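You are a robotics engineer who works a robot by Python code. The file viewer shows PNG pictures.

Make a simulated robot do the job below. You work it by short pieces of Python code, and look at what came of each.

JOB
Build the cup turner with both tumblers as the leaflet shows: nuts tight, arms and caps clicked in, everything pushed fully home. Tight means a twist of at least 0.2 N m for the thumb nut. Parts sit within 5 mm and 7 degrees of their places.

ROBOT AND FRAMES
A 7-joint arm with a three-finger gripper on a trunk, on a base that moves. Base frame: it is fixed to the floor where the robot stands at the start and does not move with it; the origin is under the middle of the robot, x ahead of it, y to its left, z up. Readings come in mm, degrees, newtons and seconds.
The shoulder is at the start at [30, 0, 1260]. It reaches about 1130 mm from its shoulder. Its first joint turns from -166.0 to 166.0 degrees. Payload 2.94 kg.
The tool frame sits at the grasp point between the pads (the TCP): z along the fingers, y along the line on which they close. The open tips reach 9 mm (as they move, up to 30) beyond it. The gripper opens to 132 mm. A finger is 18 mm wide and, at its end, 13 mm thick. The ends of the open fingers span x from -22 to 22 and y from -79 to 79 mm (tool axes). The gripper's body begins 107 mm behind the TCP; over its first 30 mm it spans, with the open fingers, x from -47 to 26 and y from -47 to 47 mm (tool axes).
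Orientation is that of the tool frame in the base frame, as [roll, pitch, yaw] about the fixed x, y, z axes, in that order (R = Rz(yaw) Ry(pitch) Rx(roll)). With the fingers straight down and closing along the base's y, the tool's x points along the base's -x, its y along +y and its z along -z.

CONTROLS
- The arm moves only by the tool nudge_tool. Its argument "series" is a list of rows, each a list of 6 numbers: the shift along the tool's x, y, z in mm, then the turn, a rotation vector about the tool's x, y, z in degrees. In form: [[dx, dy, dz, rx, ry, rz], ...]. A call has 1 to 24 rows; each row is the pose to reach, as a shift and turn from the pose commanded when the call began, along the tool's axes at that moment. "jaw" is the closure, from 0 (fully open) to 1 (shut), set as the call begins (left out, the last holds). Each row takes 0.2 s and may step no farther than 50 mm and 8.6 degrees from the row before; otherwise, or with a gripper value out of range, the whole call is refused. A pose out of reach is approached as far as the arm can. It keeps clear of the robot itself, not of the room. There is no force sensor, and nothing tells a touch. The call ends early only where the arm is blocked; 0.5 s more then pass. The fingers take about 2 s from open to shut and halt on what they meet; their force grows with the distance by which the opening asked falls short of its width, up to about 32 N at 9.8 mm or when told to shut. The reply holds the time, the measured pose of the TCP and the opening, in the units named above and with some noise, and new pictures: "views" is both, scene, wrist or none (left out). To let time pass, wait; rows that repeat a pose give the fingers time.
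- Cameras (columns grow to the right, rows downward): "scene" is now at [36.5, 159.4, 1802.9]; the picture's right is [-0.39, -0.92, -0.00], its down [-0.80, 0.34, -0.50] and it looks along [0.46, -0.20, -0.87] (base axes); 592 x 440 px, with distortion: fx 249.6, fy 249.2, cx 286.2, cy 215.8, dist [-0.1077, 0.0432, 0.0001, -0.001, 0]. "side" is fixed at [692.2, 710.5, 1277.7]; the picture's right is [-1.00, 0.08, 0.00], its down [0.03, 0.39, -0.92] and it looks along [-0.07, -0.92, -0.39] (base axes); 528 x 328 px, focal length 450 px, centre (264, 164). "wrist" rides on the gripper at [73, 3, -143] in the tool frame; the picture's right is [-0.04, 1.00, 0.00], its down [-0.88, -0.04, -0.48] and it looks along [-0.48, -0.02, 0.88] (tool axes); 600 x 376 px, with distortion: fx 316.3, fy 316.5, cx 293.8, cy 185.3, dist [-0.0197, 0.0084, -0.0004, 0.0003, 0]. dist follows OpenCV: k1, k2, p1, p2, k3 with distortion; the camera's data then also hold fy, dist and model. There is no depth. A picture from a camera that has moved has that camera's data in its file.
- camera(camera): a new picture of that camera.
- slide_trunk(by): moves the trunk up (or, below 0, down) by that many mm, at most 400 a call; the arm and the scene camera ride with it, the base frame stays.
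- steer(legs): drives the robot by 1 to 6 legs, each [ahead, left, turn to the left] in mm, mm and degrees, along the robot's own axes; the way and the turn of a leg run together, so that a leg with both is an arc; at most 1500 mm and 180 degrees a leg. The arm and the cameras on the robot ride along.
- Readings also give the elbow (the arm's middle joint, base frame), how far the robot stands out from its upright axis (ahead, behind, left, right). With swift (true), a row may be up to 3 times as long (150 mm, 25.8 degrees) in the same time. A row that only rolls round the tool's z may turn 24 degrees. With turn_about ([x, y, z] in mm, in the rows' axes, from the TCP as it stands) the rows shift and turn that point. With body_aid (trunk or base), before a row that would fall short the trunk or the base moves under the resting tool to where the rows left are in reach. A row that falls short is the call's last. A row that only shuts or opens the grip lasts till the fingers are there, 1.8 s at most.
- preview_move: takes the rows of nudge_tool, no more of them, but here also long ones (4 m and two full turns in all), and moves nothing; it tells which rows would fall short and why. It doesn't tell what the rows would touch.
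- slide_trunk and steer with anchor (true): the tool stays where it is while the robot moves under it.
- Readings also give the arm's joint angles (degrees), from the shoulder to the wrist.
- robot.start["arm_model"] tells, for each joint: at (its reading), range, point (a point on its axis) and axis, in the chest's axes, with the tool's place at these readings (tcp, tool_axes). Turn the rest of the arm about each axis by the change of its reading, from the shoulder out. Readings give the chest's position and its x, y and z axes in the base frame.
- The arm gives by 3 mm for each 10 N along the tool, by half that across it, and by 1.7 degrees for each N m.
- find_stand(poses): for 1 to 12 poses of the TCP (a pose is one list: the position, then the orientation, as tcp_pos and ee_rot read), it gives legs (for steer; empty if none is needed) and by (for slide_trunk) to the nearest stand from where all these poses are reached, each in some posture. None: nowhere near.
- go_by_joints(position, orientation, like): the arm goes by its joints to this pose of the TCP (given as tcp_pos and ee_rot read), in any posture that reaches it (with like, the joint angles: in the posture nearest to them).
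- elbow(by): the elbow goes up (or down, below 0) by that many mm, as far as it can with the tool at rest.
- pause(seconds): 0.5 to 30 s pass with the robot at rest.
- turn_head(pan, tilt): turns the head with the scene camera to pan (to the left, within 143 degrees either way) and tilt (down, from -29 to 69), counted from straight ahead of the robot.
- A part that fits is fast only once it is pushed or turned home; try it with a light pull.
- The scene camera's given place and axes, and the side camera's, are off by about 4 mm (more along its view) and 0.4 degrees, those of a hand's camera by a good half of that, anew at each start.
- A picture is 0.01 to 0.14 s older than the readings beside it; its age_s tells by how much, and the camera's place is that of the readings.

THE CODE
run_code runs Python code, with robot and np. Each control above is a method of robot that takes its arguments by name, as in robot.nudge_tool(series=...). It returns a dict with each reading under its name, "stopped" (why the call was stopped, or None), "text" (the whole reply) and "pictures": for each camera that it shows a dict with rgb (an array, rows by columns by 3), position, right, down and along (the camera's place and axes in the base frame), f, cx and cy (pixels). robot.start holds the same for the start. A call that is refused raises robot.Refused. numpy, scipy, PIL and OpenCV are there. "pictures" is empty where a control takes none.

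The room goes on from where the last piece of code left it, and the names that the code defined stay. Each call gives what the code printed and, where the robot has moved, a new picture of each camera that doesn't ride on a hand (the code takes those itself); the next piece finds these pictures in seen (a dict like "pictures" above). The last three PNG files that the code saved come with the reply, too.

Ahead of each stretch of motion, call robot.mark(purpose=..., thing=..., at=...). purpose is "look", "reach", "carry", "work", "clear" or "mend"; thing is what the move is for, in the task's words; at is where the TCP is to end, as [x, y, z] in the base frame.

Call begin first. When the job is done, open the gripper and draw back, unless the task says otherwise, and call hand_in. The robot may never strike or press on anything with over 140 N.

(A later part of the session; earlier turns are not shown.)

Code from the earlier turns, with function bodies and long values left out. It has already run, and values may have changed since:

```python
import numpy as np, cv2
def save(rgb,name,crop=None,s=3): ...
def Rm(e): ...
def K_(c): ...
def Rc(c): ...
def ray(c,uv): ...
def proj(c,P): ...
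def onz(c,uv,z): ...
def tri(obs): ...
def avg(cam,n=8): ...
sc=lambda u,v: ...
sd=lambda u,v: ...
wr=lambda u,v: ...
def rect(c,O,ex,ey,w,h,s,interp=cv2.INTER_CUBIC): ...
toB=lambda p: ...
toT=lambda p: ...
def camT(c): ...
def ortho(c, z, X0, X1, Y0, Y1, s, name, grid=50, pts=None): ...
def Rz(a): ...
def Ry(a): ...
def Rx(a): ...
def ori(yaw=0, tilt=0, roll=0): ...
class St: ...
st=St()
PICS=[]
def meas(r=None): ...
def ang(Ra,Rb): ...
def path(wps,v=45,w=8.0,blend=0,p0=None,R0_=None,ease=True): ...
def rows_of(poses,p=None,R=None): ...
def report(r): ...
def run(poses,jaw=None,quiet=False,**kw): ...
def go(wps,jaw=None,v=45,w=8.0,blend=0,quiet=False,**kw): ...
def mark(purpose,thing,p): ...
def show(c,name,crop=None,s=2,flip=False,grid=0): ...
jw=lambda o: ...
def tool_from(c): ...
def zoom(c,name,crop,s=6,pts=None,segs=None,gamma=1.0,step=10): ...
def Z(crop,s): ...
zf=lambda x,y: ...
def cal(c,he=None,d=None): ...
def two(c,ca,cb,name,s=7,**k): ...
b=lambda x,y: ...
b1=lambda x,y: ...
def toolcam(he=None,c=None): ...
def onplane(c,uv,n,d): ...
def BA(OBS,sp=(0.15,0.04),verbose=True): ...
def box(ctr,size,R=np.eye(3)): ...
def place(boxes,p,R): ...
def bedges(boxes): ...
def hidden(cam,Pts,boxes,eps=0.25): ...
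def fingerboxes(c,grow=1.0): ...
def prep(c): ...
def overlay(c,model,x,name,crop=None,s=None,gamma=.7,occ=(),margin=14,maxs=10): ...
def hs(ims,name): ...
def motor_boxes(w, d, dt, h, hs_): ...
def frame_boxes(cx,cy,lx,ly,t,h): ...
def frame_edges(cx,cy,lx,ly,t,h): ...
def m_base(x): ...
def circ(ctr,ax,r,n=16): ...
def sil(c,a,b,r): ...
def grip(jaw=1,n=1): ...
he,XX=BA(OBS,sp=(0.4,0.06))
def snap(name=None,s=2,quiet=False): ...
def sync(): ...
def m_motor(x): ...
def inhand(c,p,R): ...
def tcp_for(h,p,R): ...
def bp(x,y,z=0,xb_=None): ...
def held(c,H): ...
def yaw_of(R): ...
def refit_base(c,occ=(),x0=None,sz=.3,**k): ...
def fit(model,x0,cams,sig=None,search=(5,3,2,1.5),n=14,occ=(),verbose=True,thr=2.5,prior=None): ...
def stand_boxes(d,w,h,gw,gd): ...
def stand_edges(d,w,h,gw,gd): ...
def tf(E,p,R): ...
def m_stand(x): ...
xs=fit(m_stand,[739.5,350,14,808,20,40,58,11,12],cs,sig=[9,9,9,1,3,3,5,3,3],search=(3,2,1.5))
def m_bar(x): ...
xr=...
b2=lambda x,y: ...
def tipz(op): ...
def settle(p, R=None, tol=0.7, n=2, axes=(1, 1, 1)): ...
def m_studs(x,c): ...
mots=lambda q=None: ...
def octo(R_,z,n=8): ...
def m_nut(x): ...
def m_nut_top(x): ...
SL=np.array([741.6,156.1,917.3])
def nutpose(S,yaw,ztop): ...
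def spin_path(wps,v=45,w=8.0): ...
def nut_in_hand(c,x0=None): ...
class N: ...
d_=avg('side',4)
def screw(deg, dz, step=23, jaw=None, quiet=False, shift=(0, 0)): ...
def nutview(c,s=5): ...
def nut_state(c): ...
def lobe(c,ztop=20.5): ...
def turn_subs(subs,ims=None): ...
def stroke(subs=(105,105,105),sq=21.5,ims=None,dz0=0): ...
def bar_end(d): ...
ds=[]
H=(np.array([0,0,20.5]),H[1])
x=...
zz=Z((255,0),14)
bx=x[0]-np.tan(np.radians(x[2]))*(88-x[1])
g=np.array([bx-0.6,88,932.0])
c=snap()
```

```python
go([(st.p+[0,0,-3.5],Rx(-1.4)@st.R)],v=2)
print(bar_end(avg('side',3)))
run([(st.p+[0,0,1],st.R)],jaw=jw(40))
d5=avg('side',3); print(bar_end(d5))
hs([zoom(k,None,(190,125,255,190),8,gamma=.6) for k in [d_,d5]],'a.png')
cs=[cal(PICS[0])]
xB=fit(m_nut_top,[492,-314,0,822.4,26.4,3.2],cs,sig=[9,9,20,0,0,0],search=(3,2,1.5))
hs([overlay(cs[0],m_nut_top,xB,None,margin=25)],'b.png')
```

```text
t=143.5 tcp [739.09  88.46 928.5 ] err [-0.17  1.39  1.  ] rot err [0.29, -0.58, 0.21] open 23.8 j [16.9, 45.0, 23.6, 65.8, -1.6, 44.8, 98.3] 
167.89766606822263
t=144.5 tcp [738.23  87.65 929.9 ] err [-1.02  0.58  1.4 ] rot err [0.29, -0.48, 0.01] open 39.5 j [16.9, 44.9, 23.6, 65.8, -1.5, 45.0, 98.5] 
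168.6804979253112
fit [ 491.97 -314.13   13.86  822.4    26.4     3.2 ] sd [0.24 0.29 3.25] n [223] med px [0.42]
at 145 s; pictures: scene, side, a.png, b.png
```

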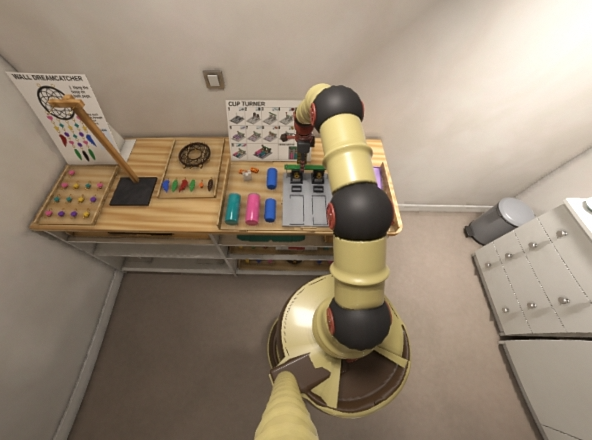

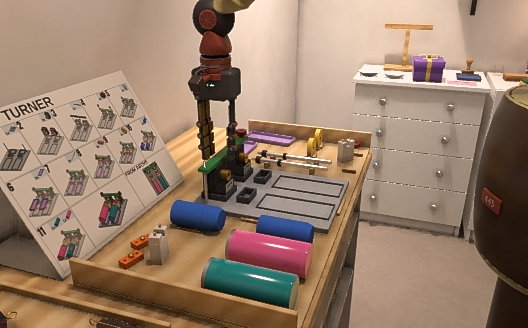

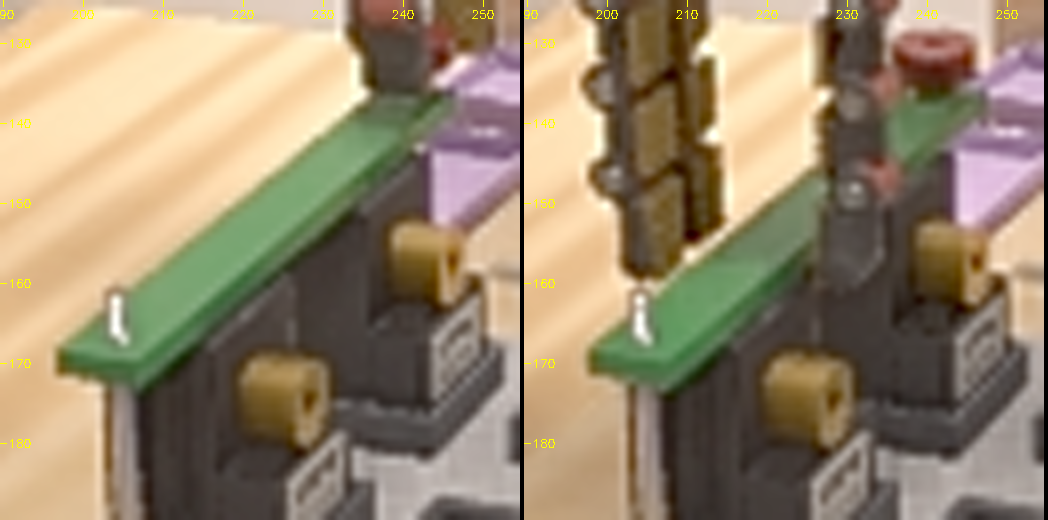

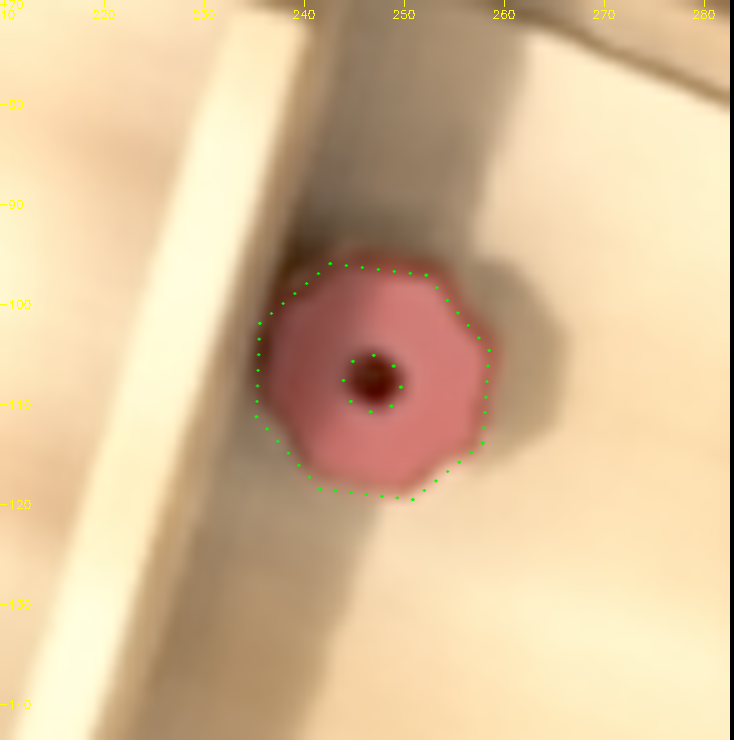

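```python
sync()
Rg=ori(-76.1); g=np.array([492,-314.1,0])-Rg@[-6,0.7,0]
mark('reach','thumb nut',[g[0],g[1],842])
go([(st.p+[0,0,30],None,25),([690,20,965],ori(-88)),([g[0]+10,g[1]+15,935],Rg),([g[0],g[1],892],Rg,30)],jaw=jw(36),v=45)
c=snap('c.png')
xB=fit(m_nut_top,xB,[c],sig=[9,9,20,0.7,0,0],search=(4,3,2,1.5))
overlay(c,m_nut_top,xB,'a.png',margin=45)
```

```text
t=148.7 tcp [ 493.19 -310.88  893.3 ] err [ 3.31 -2.43  1.3 ] rot err [-0.12, 0.07, -0.0] open 35.9 j [58.1, 30.7, 33.7, 88.1, -0.2, 27.2, 41.5] 
pic 44 cam-reading [-2.86 -0.34 -1.45]
fit [ 492.21 -315.97   13.21  821.9    26.4     3.2 ] sd [0.15 0.28 1.72 0.68] n [208] med px [0.33]
at 149 s; pictures: scene, side, c.png, a.png
```

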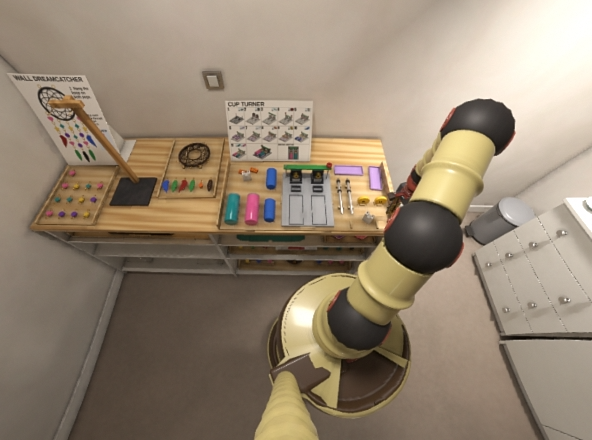

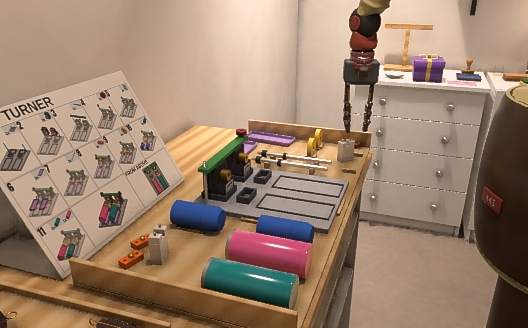

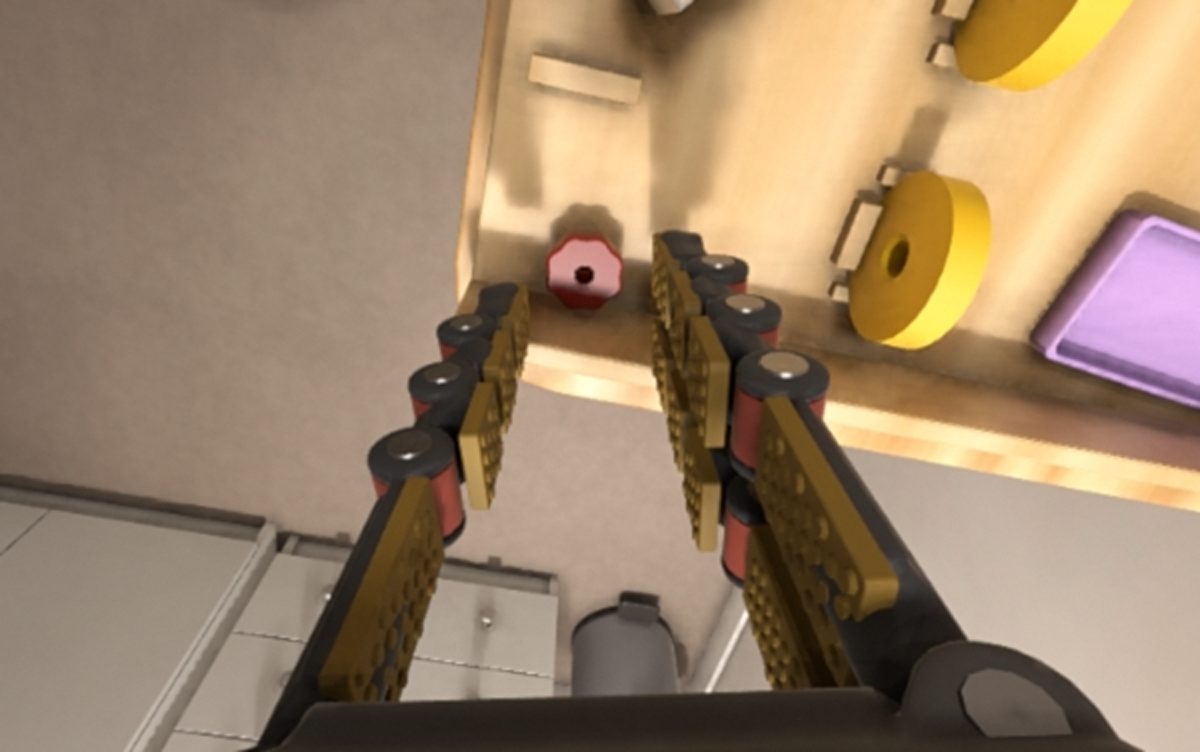

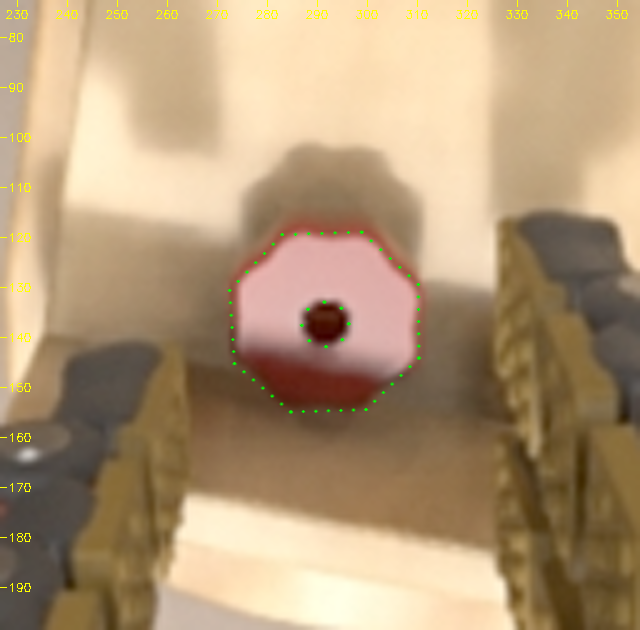

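```python
wb=[onz(c,q,808.5) for q in [(262,145.5),(325,156.5)]]; wt=[onz(c,q,850.5) for q in [(263,171),(325,182.5)]]
print(wb,wt)
Yw=max(w_[1] for w_ in wb+wt)
Rg=ori(xB[2]-90)
for off in (4,5,6,7,8):
    g=np.array([xB[0],xB[1],0])-Rg@[-off,0.7,0]
    cor=[g+Rg@q for q in [(-10,-39.5,0),(-22.5,13,0)]]
    print(off,g,[round(q[1]-Yw,1) for q in cor])
```

```text
[array([ 472.31, -331.53,  808.5 ]), array([ 521.59, -330.94,  808.5 ])] [array([ 476.59, -331.77,  850.5 ]), array([ 517.96, -332.09,  850.5 ])]
4 [ 490.61 -312.24    0.  ] [np.float64(-0.1), np.float64(-0.2)]
5 [ 490.38 -311.26    0.  ] [np.float64(0.9), np.float64(0.7)]
6 [ 490.15 -310.29    0.  ] [np.float64(1.9), np.float64(1.7)]
7 [ 489.92 -309.32    0.  ] [np.float64(2.9), np.float64(2.7)]
8 [ 489.7  -308.34    0.  ] [np.float64(3.8), np.float64(3.7)]
at 149 s; pictures: none, as the robot has not moved
```

```python
sync()
gp=lambda off,z:np.array([xB[0],xB[1],z])-Rg@[-off,0.7,0]
go([(gp(9,884),Rg,8),(gp(8.5,852),Rg,16)])
sync()
go([(gp(6.3,842.3),Rg)],v=5)
settle(gp(6.3,842.3),tol=1.2,n=1)
grip(jw(16))
c=snap()
x=fit(m_nut_top,xB,[c],sig=[9,9,20,0.7,0,0],search=(4,3,2,1.5))
overlay(c,m_nut_top,x,'a.png',margin=45)
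H=inhand(c,[x[0],x[1],x[3]],Rz(x[2])); print(H[0])
```

```text
t=150.2 tcp [ 489.2  -306.93  850.  ] err [-0.38  0.93 -2.  ] rot err [-0.22, 0.05, 0.19] open 35.9 j [57.9, 34.3, 35.4, 86.5, -0.3, 23.7, 42.3] 
t=151.5 tcp [ 488.57 -308.51  844.5 ] err [-1.51  1.49  2.2 ] rot err [0.03, 0.31, -0.31] open 35.9 j [58.1, 35.3, 35.5, 85.8, -0.4, 23.4, 42.6] 
t=152.2 tcp [ 491.95 -309.77  841.4 ] err [0.35 1.72 1.3 ] rot err [0.03, 0.31, -0.31] open 35.9 j [58.2, 35.7, 35.4, 85.4, -0.4, 23.5, 42.6] 
t=153.1 tcp [ 492.16 -310.01  841.8 ] err [0.56 1.48 1.7 ] rot err [0.29, 0.07, -0.41] open 28.1 j [58.4, 35.7, 35.3, 85.3, 0.6, 23.7, 41.5] 
pic 45 cam-reading [-4.13 -0.37 -0.7 ]
fit [ 493.48 -315.84   -1.3   821.24   26.4     3.2 ] sd [0.12 0.34 1.62 0.67] n [191] med px [0.24]
[-6.08 -0.01 20.53]
at 153 s; pictures: scene, side, a.png
```

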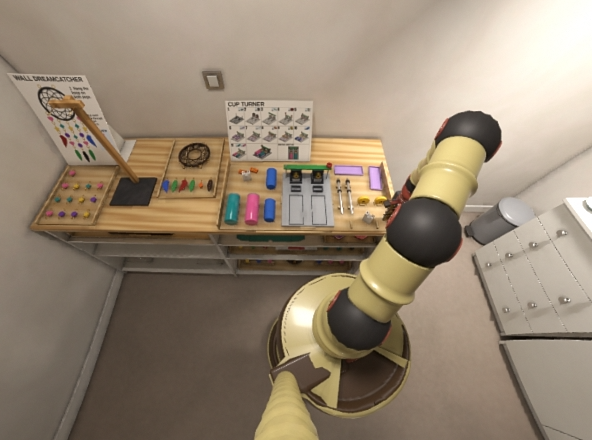

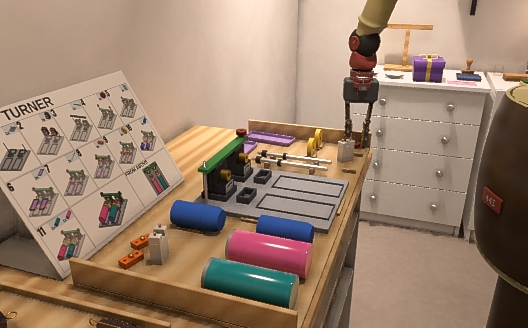

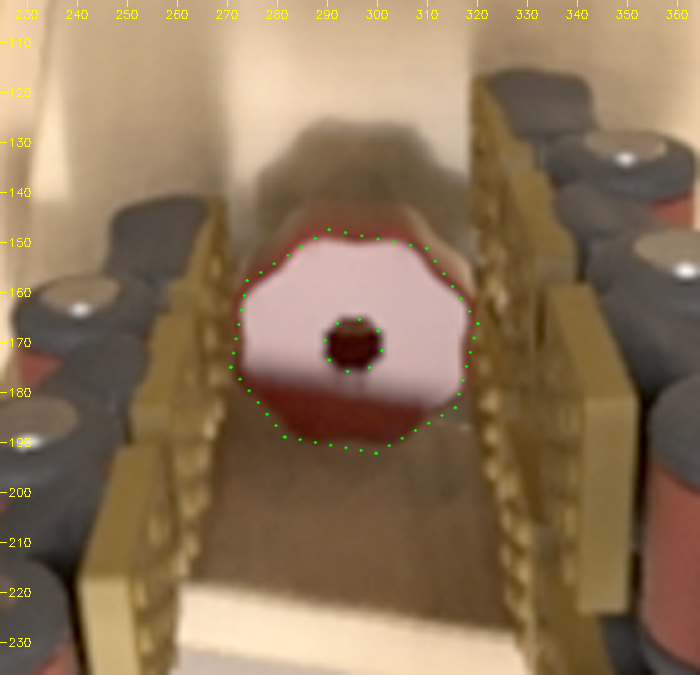

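```python
mark('carry','thumb nut',[SL[0],SL[1],946])
go([(st.p+[0,1.5,10],None,8),(st.p+[0,8,60],None,25)])
c=snap()
H2,x=nut_in_hand(c)
hs([zoom(PICS[-2],None,(255,125,345,215),8,gamma=.7),zoom(c,None,(255,125,345,215),8,gamma=.7)],'a.png')
```

```text
t=154.6 tcp [ 489.43 -301.39  903.6 ] err [-2.17  2.1   3.5 ] rot err [0.29, 0.07, -0.31] open 28.1 j [57.7, 28.9, 34.0, 89.5, 0.5, 27.6, 42.3] 
pic 46 cam-reading [-1.38 -0.59 -0.8 ]
fit [ 490.97 -308.11    9.58  881.84   26.4     3.2 ] sd [0.13 0.29 1.77 0.6 ] n [204] med px [0.52]
in hand [-7.01  0.01 21.72] yaw 93.32281940882662
at 155 s; pictures: scene, side, a.png
```

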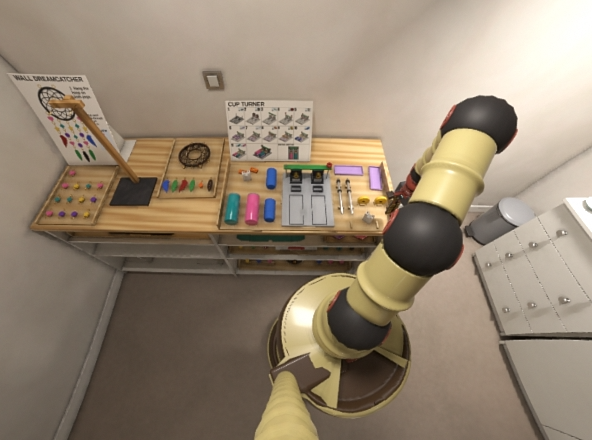

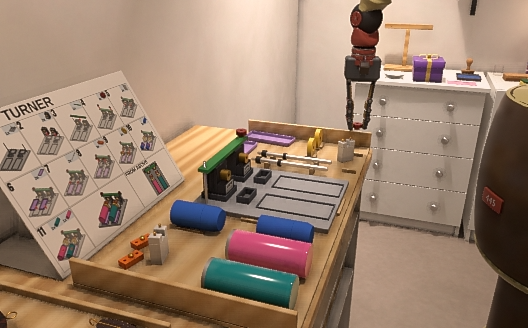

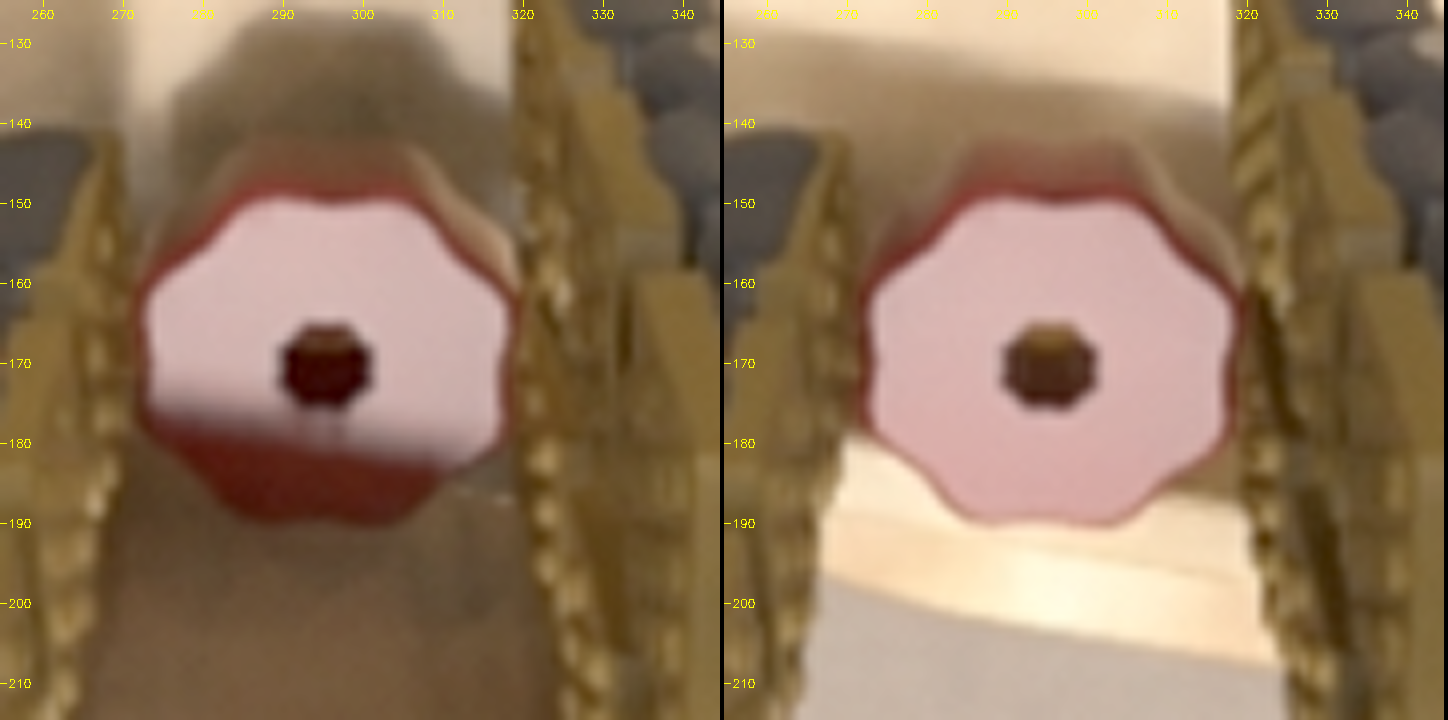

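```python
hb=onplane(toolcam(),(295.3,170.4),[0,0,1],20.5); print(hb, onplane(toolcam(),(296.2,163.2),[0,0,1],20.5))
H=(hb,H2[1]); sync()
p,R=nutpose(SL,173,970)
go([([520,-250,975],ori(-35)),([630,-50,1000],ori(70)),(p+[0,0,8],ori(158)),(p,R)],v=45,w=8.4)
c=snap('c.png')
zoom(c,'a.png',(240,80,360,200),8,gamma=.7,pts=[SL,SL-[0,0,13],SL-[0,0,96]])
```

```text
[-5.94  0.05 20.5 ] [-1.49  0.73 20.5 ]
t=162.2 tcp [745.28 155.47 990.2 ] err [-2.21  0.05 -0.3 ] rot err [-0.11, -0.09, -0.1] open 28.1 j [12.0, 43.5, 20.2, 64.2, -0.1, 51.5, -161.6] 
pic 47 cam-reading [-0.41  2.37 -1.96]
at 162 s; pictures: scene, side, c.png, a.png
```

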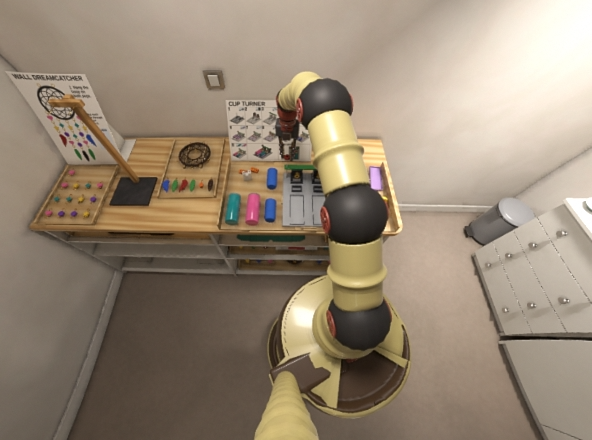

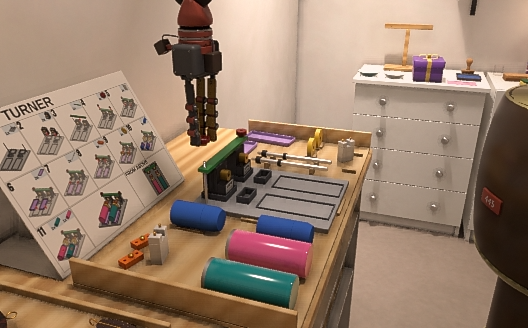

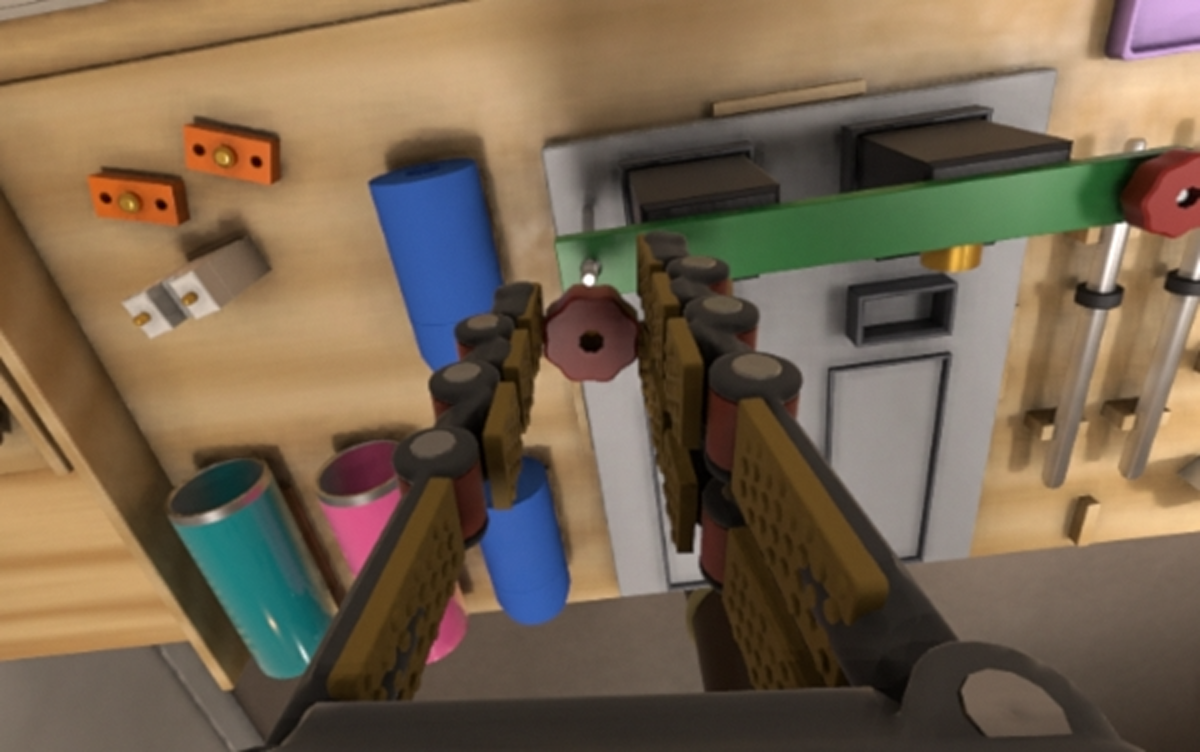

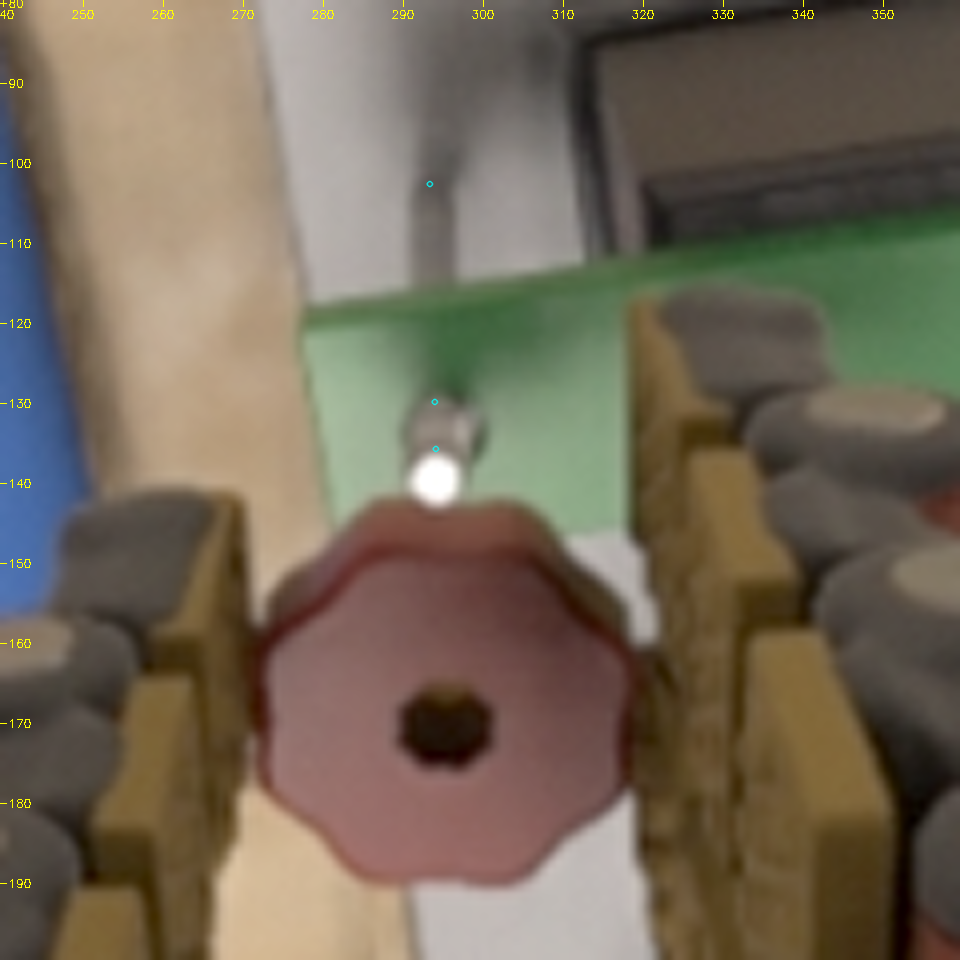

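```python
zz=Z((240,80),8)
print('stud top',onz(c,zz(436,480),917.5))
def barbox(): return place([box([0,0,3.2],[24.4,223,6.4])],[739.9,57,898],Rz(-1))
xb47=refit_base(c,mots()+barbox(),sz=1,search=(5,3,2,1.5)); print(bp(8.2,99.1,0,xb47))
xs47=fit(m_stand,xs,[c],sig=[5,5,3,1,0,0,0,0,0])
hs([overlay(c,m_base,xb47,None,s=4,occ=mots()+barbox()),overlay(c,m_stand,xs47,None,s=4)],'a.png')
for n,q in [('capA_h1',(101,201)),('capA_h2',(161,204)),('capB_h1',(198,150)),('capB_h2',(256,162))]: print(n,onz(c,wr(*q),821.2),XX[n])
print('plate corner',onz(c,wr(543,147),821),XX['plate_bl'])
```

```text
stud top [738.75 156.53 917.5 ]
fit [730.2   56.61  -1.06 822.69  52.    58.55  60.01  13.59 -65.1   28.    47.9   15.05   3.19] sd [0.17 0.19 0.1  0.39] n [259] med px [0.21]
[740.23 155.54 822.69]
fit [738.89 351.21  13.   807.95  20.34  40.24  53.86  13.49  12.83] sd [0.26 0.67 0.44 0.87] n [212] med px [0.17]
capA_h1 [784.3  389.73 821.2 ] [785.03 388.73 821.78]
capA_h2 [777.9  361.42 821.2 ] [777.67 363.48 821.22]
capB_h1 [798.46 332.07 821.2 ] [798.7  333.57 820.84]
capB_h2 [788.6  307.33 821.2 ] [788.86 308.99 821.03]
plate corner [772.01 171.86 821.  ] [771.51 174.89 820.76]
at 162 s; pictures: a.png
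```

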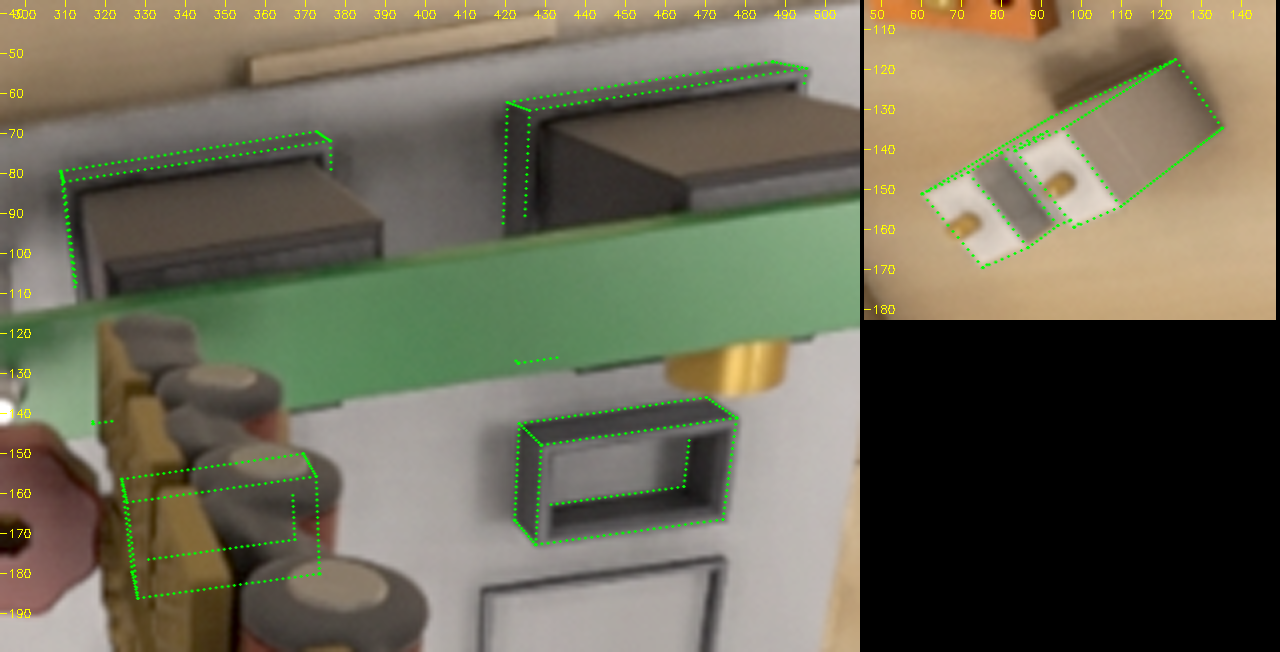

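```python
S=np.array([739.7,156.2]); sync()
p,R=nutpose(S,173,936)
go([(p,R)],v=15)
settle(p,tol=0.8,n=1,axes=(1,1,0))
go([(st.p+[0,0,-8],None)],v=3)
c=snap(); 
zoom(c,'a.png',(240,90,360,210),7,gamma=.7,pts=[[S[0],S[1],822]])
```

```text
t=163.8 tcp [746.26 155.24 955.3 ] err [ 0.66 -0.28 -1.2 ] rot err [-0.11, -0.09, -0.2] open 28.1 j [12.0, 46.0, 21.0, 63.2, -0.1, 49.1, -161.6] 
t=164.7 tcp [747.07 156.89 953.6 ] err [1.47 1.37 5.1 ] rot err [-0.11, -0.09, -0.2] open 28.1 j [12.0, 46.7, 20.9, 62.7, -0.1, 49.3, -161.6] 
pic 48 cam-reading [-1.23  1.76 -1.64]
at 165 s; pictures: scene, side, a.png
```

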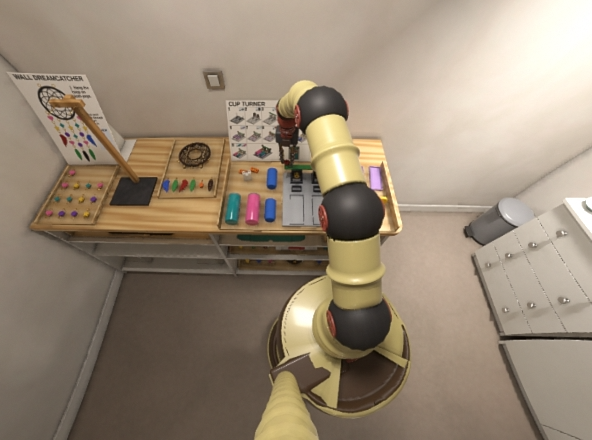

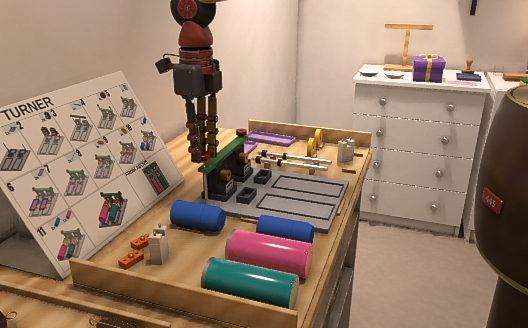

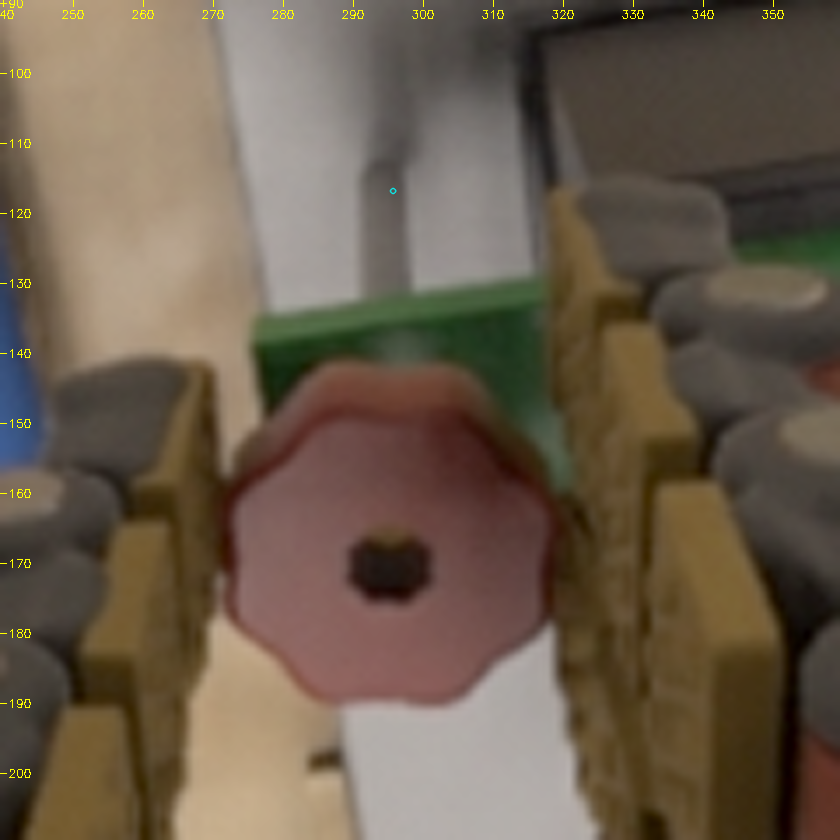

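```python
tc=toolcam()
for i,hole,sb in [(21,(296.2,163.2),(294.4,111.6)),(22,(296.3,163.3),(295.0,111.6)),(24,(296.2,162.8),(295.2,111.8)),(48,(295.2,170.6),(294.4,115.3))]:
    k=PICS[i]; a_=onplane(tc,hole,[0,0,1],20.5); b_=onplane(tc,sb,[0,0,1],k['tp'][2]-821)
    print(i,a_,b_,(b_-a_)[:2],'tilt',k['tR'][2,:2]*100)
hs([zoom(PICS[i],None,(278,100,314,185),11,gamma=.8,step=5) for i in (21,48,47)],'a.png')
```

```text
21 [-1.49  0.73 20.5 ] [ -1.21   0.49 125.8 ] [ 0.28 -0.24] tilt [0.   0.17]
22 [-1.55  0.79 20.5 ] [ -0.71   1.01 123.9 ] [0.84 0.22] tilt [-0.17 -0.35]
24 [-1.24  0.74 20.5 ] [ -0.72   1.17 123.3 ] [0.52 0.43] tilt [ 0. -0.]
48 [-6.06 -0.02 20.5 ] [ -6.37   0.32 132.6 ] [-0.31  0.34] tilt [0.17 0.17]
at 165 s; pictures: a.png
```

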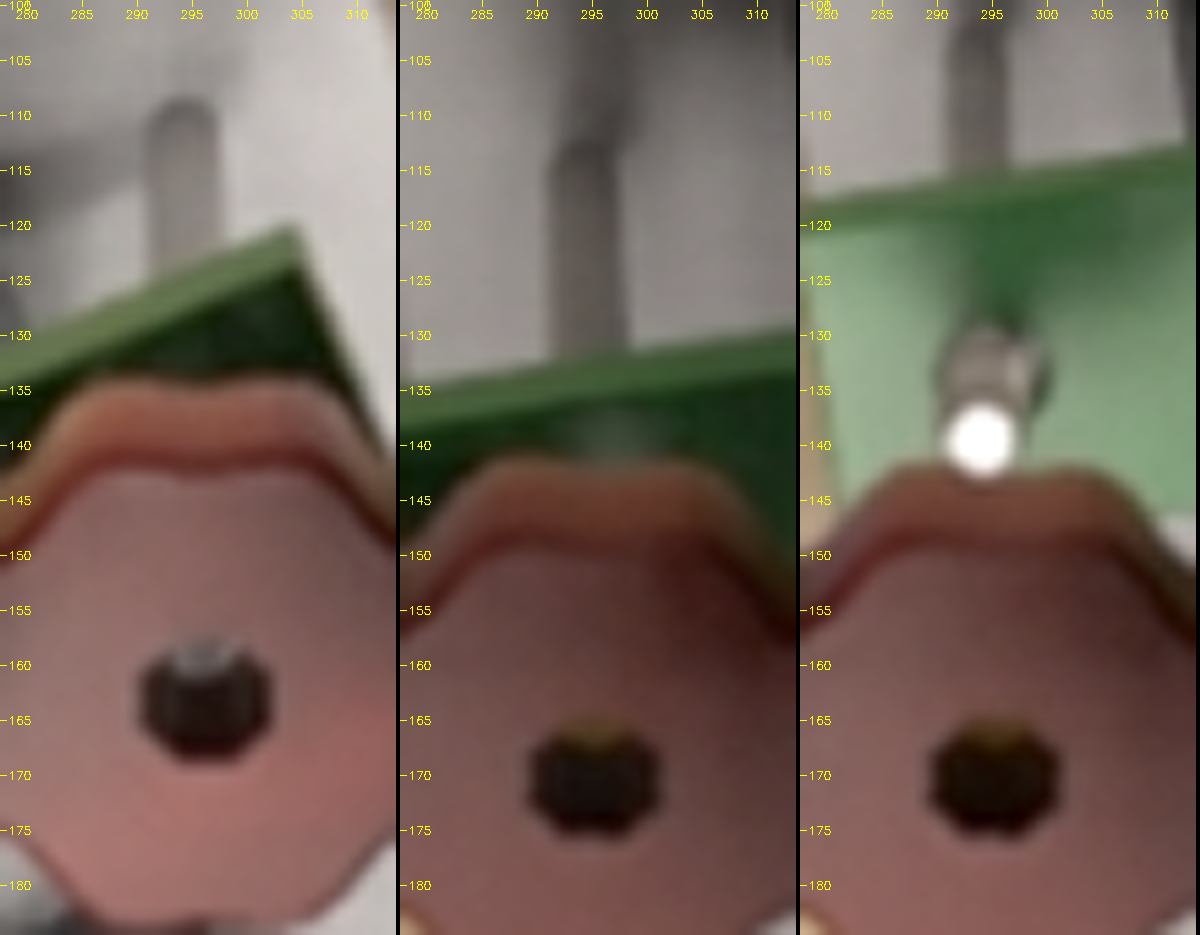

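```python
mark('work','thumb nut',[746,157,940])
r=screw(15,-2.0,step=5,shift=(-0.3,1.3))
c=snap(quiet=True)
zoom(c,'a.png',(255,100,335,195),8,gamma=.8)
```

```text
t=165.8 tcp [746.2  155.11 947.7 ] err [ 1.28 -0.21 -2.8 ] rot err [-0.22, 0.52, 0.2] open 28.1 j [12.0, 46.7, 21.1, 62.8, -0.1, 49.4, -146.9]
at 166 s; pictures: scene, side, a.png
```

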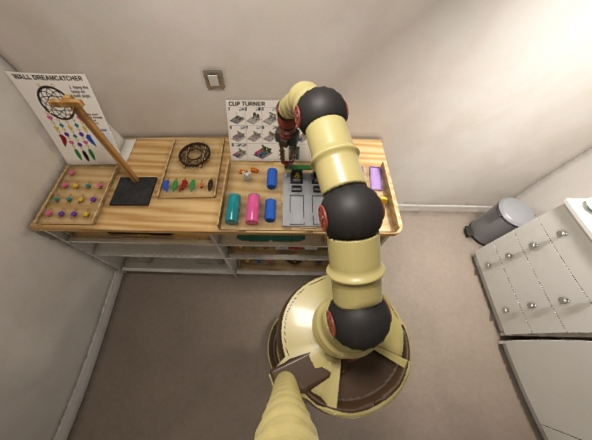

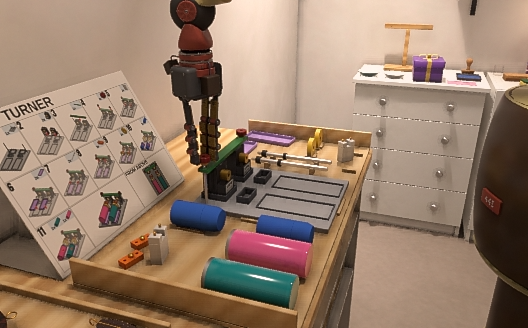

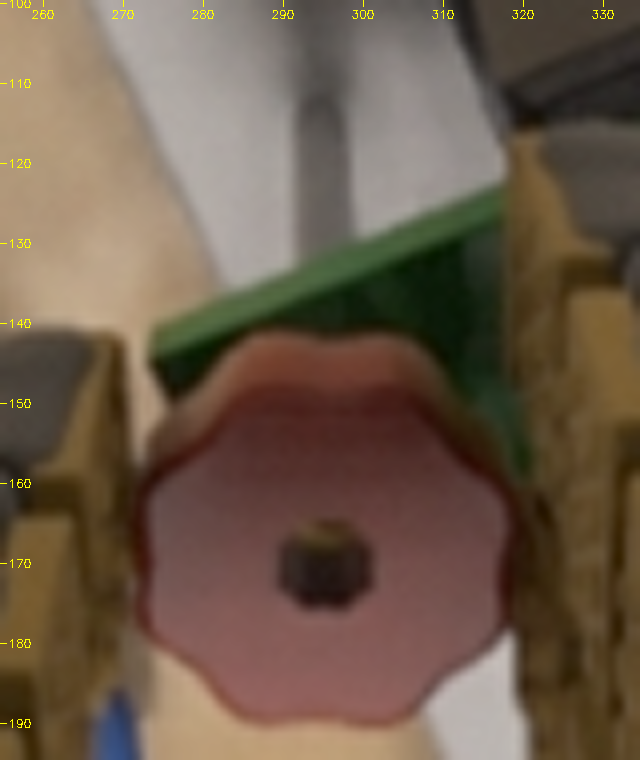

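```python
go([(st.p+[0,0,-5],None)],v=3)
ims=[]
for dg in (150,160):
    try: screw(dg,1.25*dg/360,step=20)
    except robot.Refused as e:
        print(e); screw(dg,1.25*dg/360,step=8.4)
    c=snap(quiet=True); ims.append(zoom(c,None,(255,125,335,200),6,gamma=.8))
hs(ims,'a.png'); print(st.p+st.R@H[0])
```

```text
t=166.4 tcp [744.82 155.28 944.4 ] err [-0.1  -0.04 -1.1 ] rot err [0.02, 0.32, 0.2] open 28.1 j [12.1, 46.9, 21.3, 62.8, 0.1, 48.8, -147.1] 
t=168.4 tcp [736.87 155.55 943.7 ] err [ 3.34 -1.08 -1.28] rot err [-0.06, -0.31, 0.2] open 28.1 j [11.9, 45.1, 22.6, 64.5, 0.0, 47.2, 3.2] 
row 1 steps farther than a row can; nothing moved
t=172.8 tcp [744.34 159.42 943.7 ] err [-0.28 -0.9  -0.72] rot err [-0.14, 0.26, 0.3] open 28.1 j [11.8, 47.1, 21.8, 61.9, -0.1, 49.2, 163.3] 
[739.4  157.5  923.92]
at 173 s; pictures: scene, side, a.png
```

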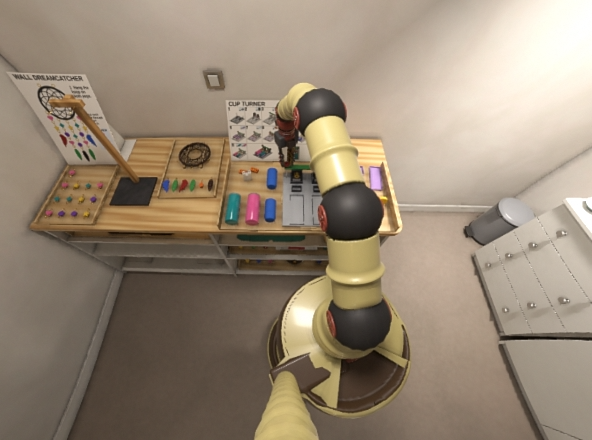

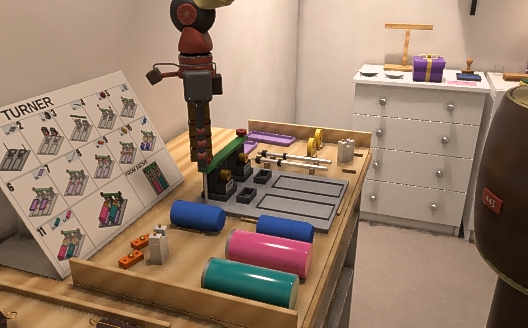

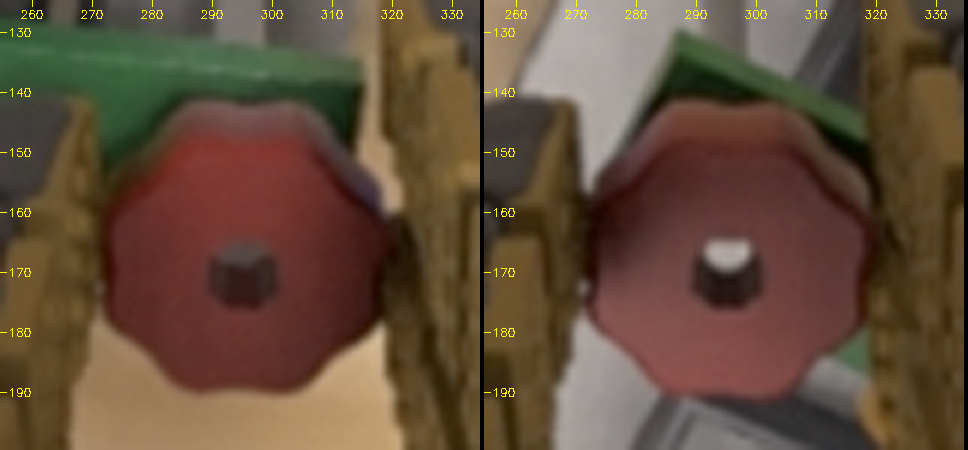

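```python
run([(st.p.copy(),st.R.copy())],jaw=jw(39))
cen=st.p+st.R@H[0]
H=(np.array([0,0.7,20.5]),H[1])
newp=cen-st.R@H[0]+[0.3,-0.2,0]
go([(newp,Rz(14)@st.R)],w=7,quiet=True)
screw(-301,0,quiet=False)
c=snap(quiet=True); ims=[nutview(c,4)]; print(lobe(c))
grip(jw(21.5))
t=turn_subs((157.5,157.5),ims)
hs(ims,'a.png')
```

```text
t=173.7 tcp [744.54 158.96 941.6 ] err [-0.08 -1.36 -2.82] rot err [-0.14, 0.26, 0.2] open 38.8 j [11.7, 47.1, 21.8, 61.9, -0.1, 49.1, 163.4] 
t=178.0 tcp [741.58 158.01 941.9 ] err [ 1.53 -0.05 -2.52] rot err [-0.07, 0.12, 0.3] open 38.8 j [11.8, 46.0, 23.0, 62.4, 0.0, 48.4, -151.8] 
(np.float64(-2.7768606515660577), np.float64(0.5118606080757585))
t=179.2 tcp [741.33 156.82 942.6 ] err [ 1.28 -1.25 -1.82] rot err [-0.13, 0.25, 0.3] open 27.2 j [11.8, 47.0, 20.7, 63.9, -0.1, 48.2, -151.8] 
  turned 157.5 lobe -1.7 (0.61) open 26.9 tcp [741.26 157.23 941.1 ] err [ 1.36  0.52 -2.84] j7 6.0
  turned 157.5 lobe -1.8 (0.49) open 26.9 tcp [741.54 158.11 940.  ] err [ 2.03  0.09 -3.46] j7 163.4
at 183 s; pictures: scene, side, a.png
```

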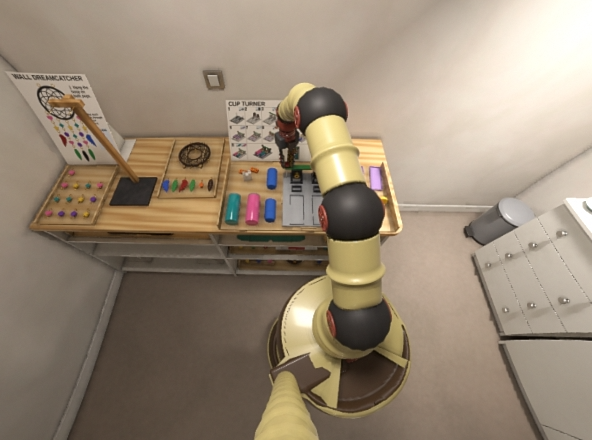

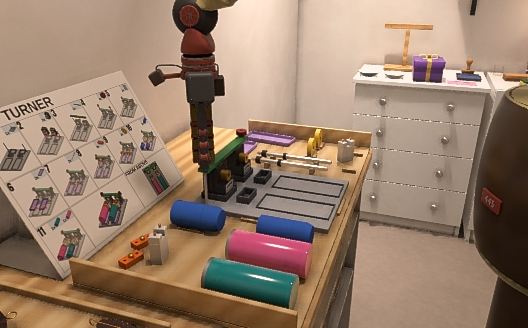

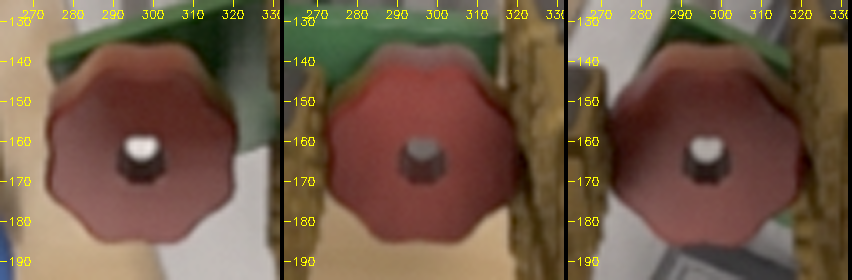

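```python
ims=[]
t=stroke(subs=(157.5,157.5),ims=ims,dz0=-1.2)
if not t: t=stroke(subs=(157.5,157.5),ims=ims,dz0=0)
print(t); hs(ims,'a.png')
zoom(avg('side',3),'b.png',(185,115,260,190),10,gamma=.6)
```

```text
turned 157.5 lobe -3.7 (0.63) open 26.6 tcp [741.15 155.98 942.7 ] err [ 1.24 -0.72 -1.48] j7 5.7
  turned 157.5 lobe -3.6 (0.57) open 26.6 tcp [741.13 158.04 942.4 ] err [ 1.62  0.02 -1.3 ] j7 163.2
  turned 157.5 lobe -3.2 (0.60) open 26.9 tcp [740.84 156.94 940.5 ] err [ 0.94  0.23 -2.72] j7 5.6
  turned 157.5 lobe -3.8 (0.58) open 26.9 tcp [740.55 157.36 941.5 ] err [ 1.04 -0.66 -1.24] j7 163.6
False
at 201 s; pictures: scene, side, a.png, b.png
```

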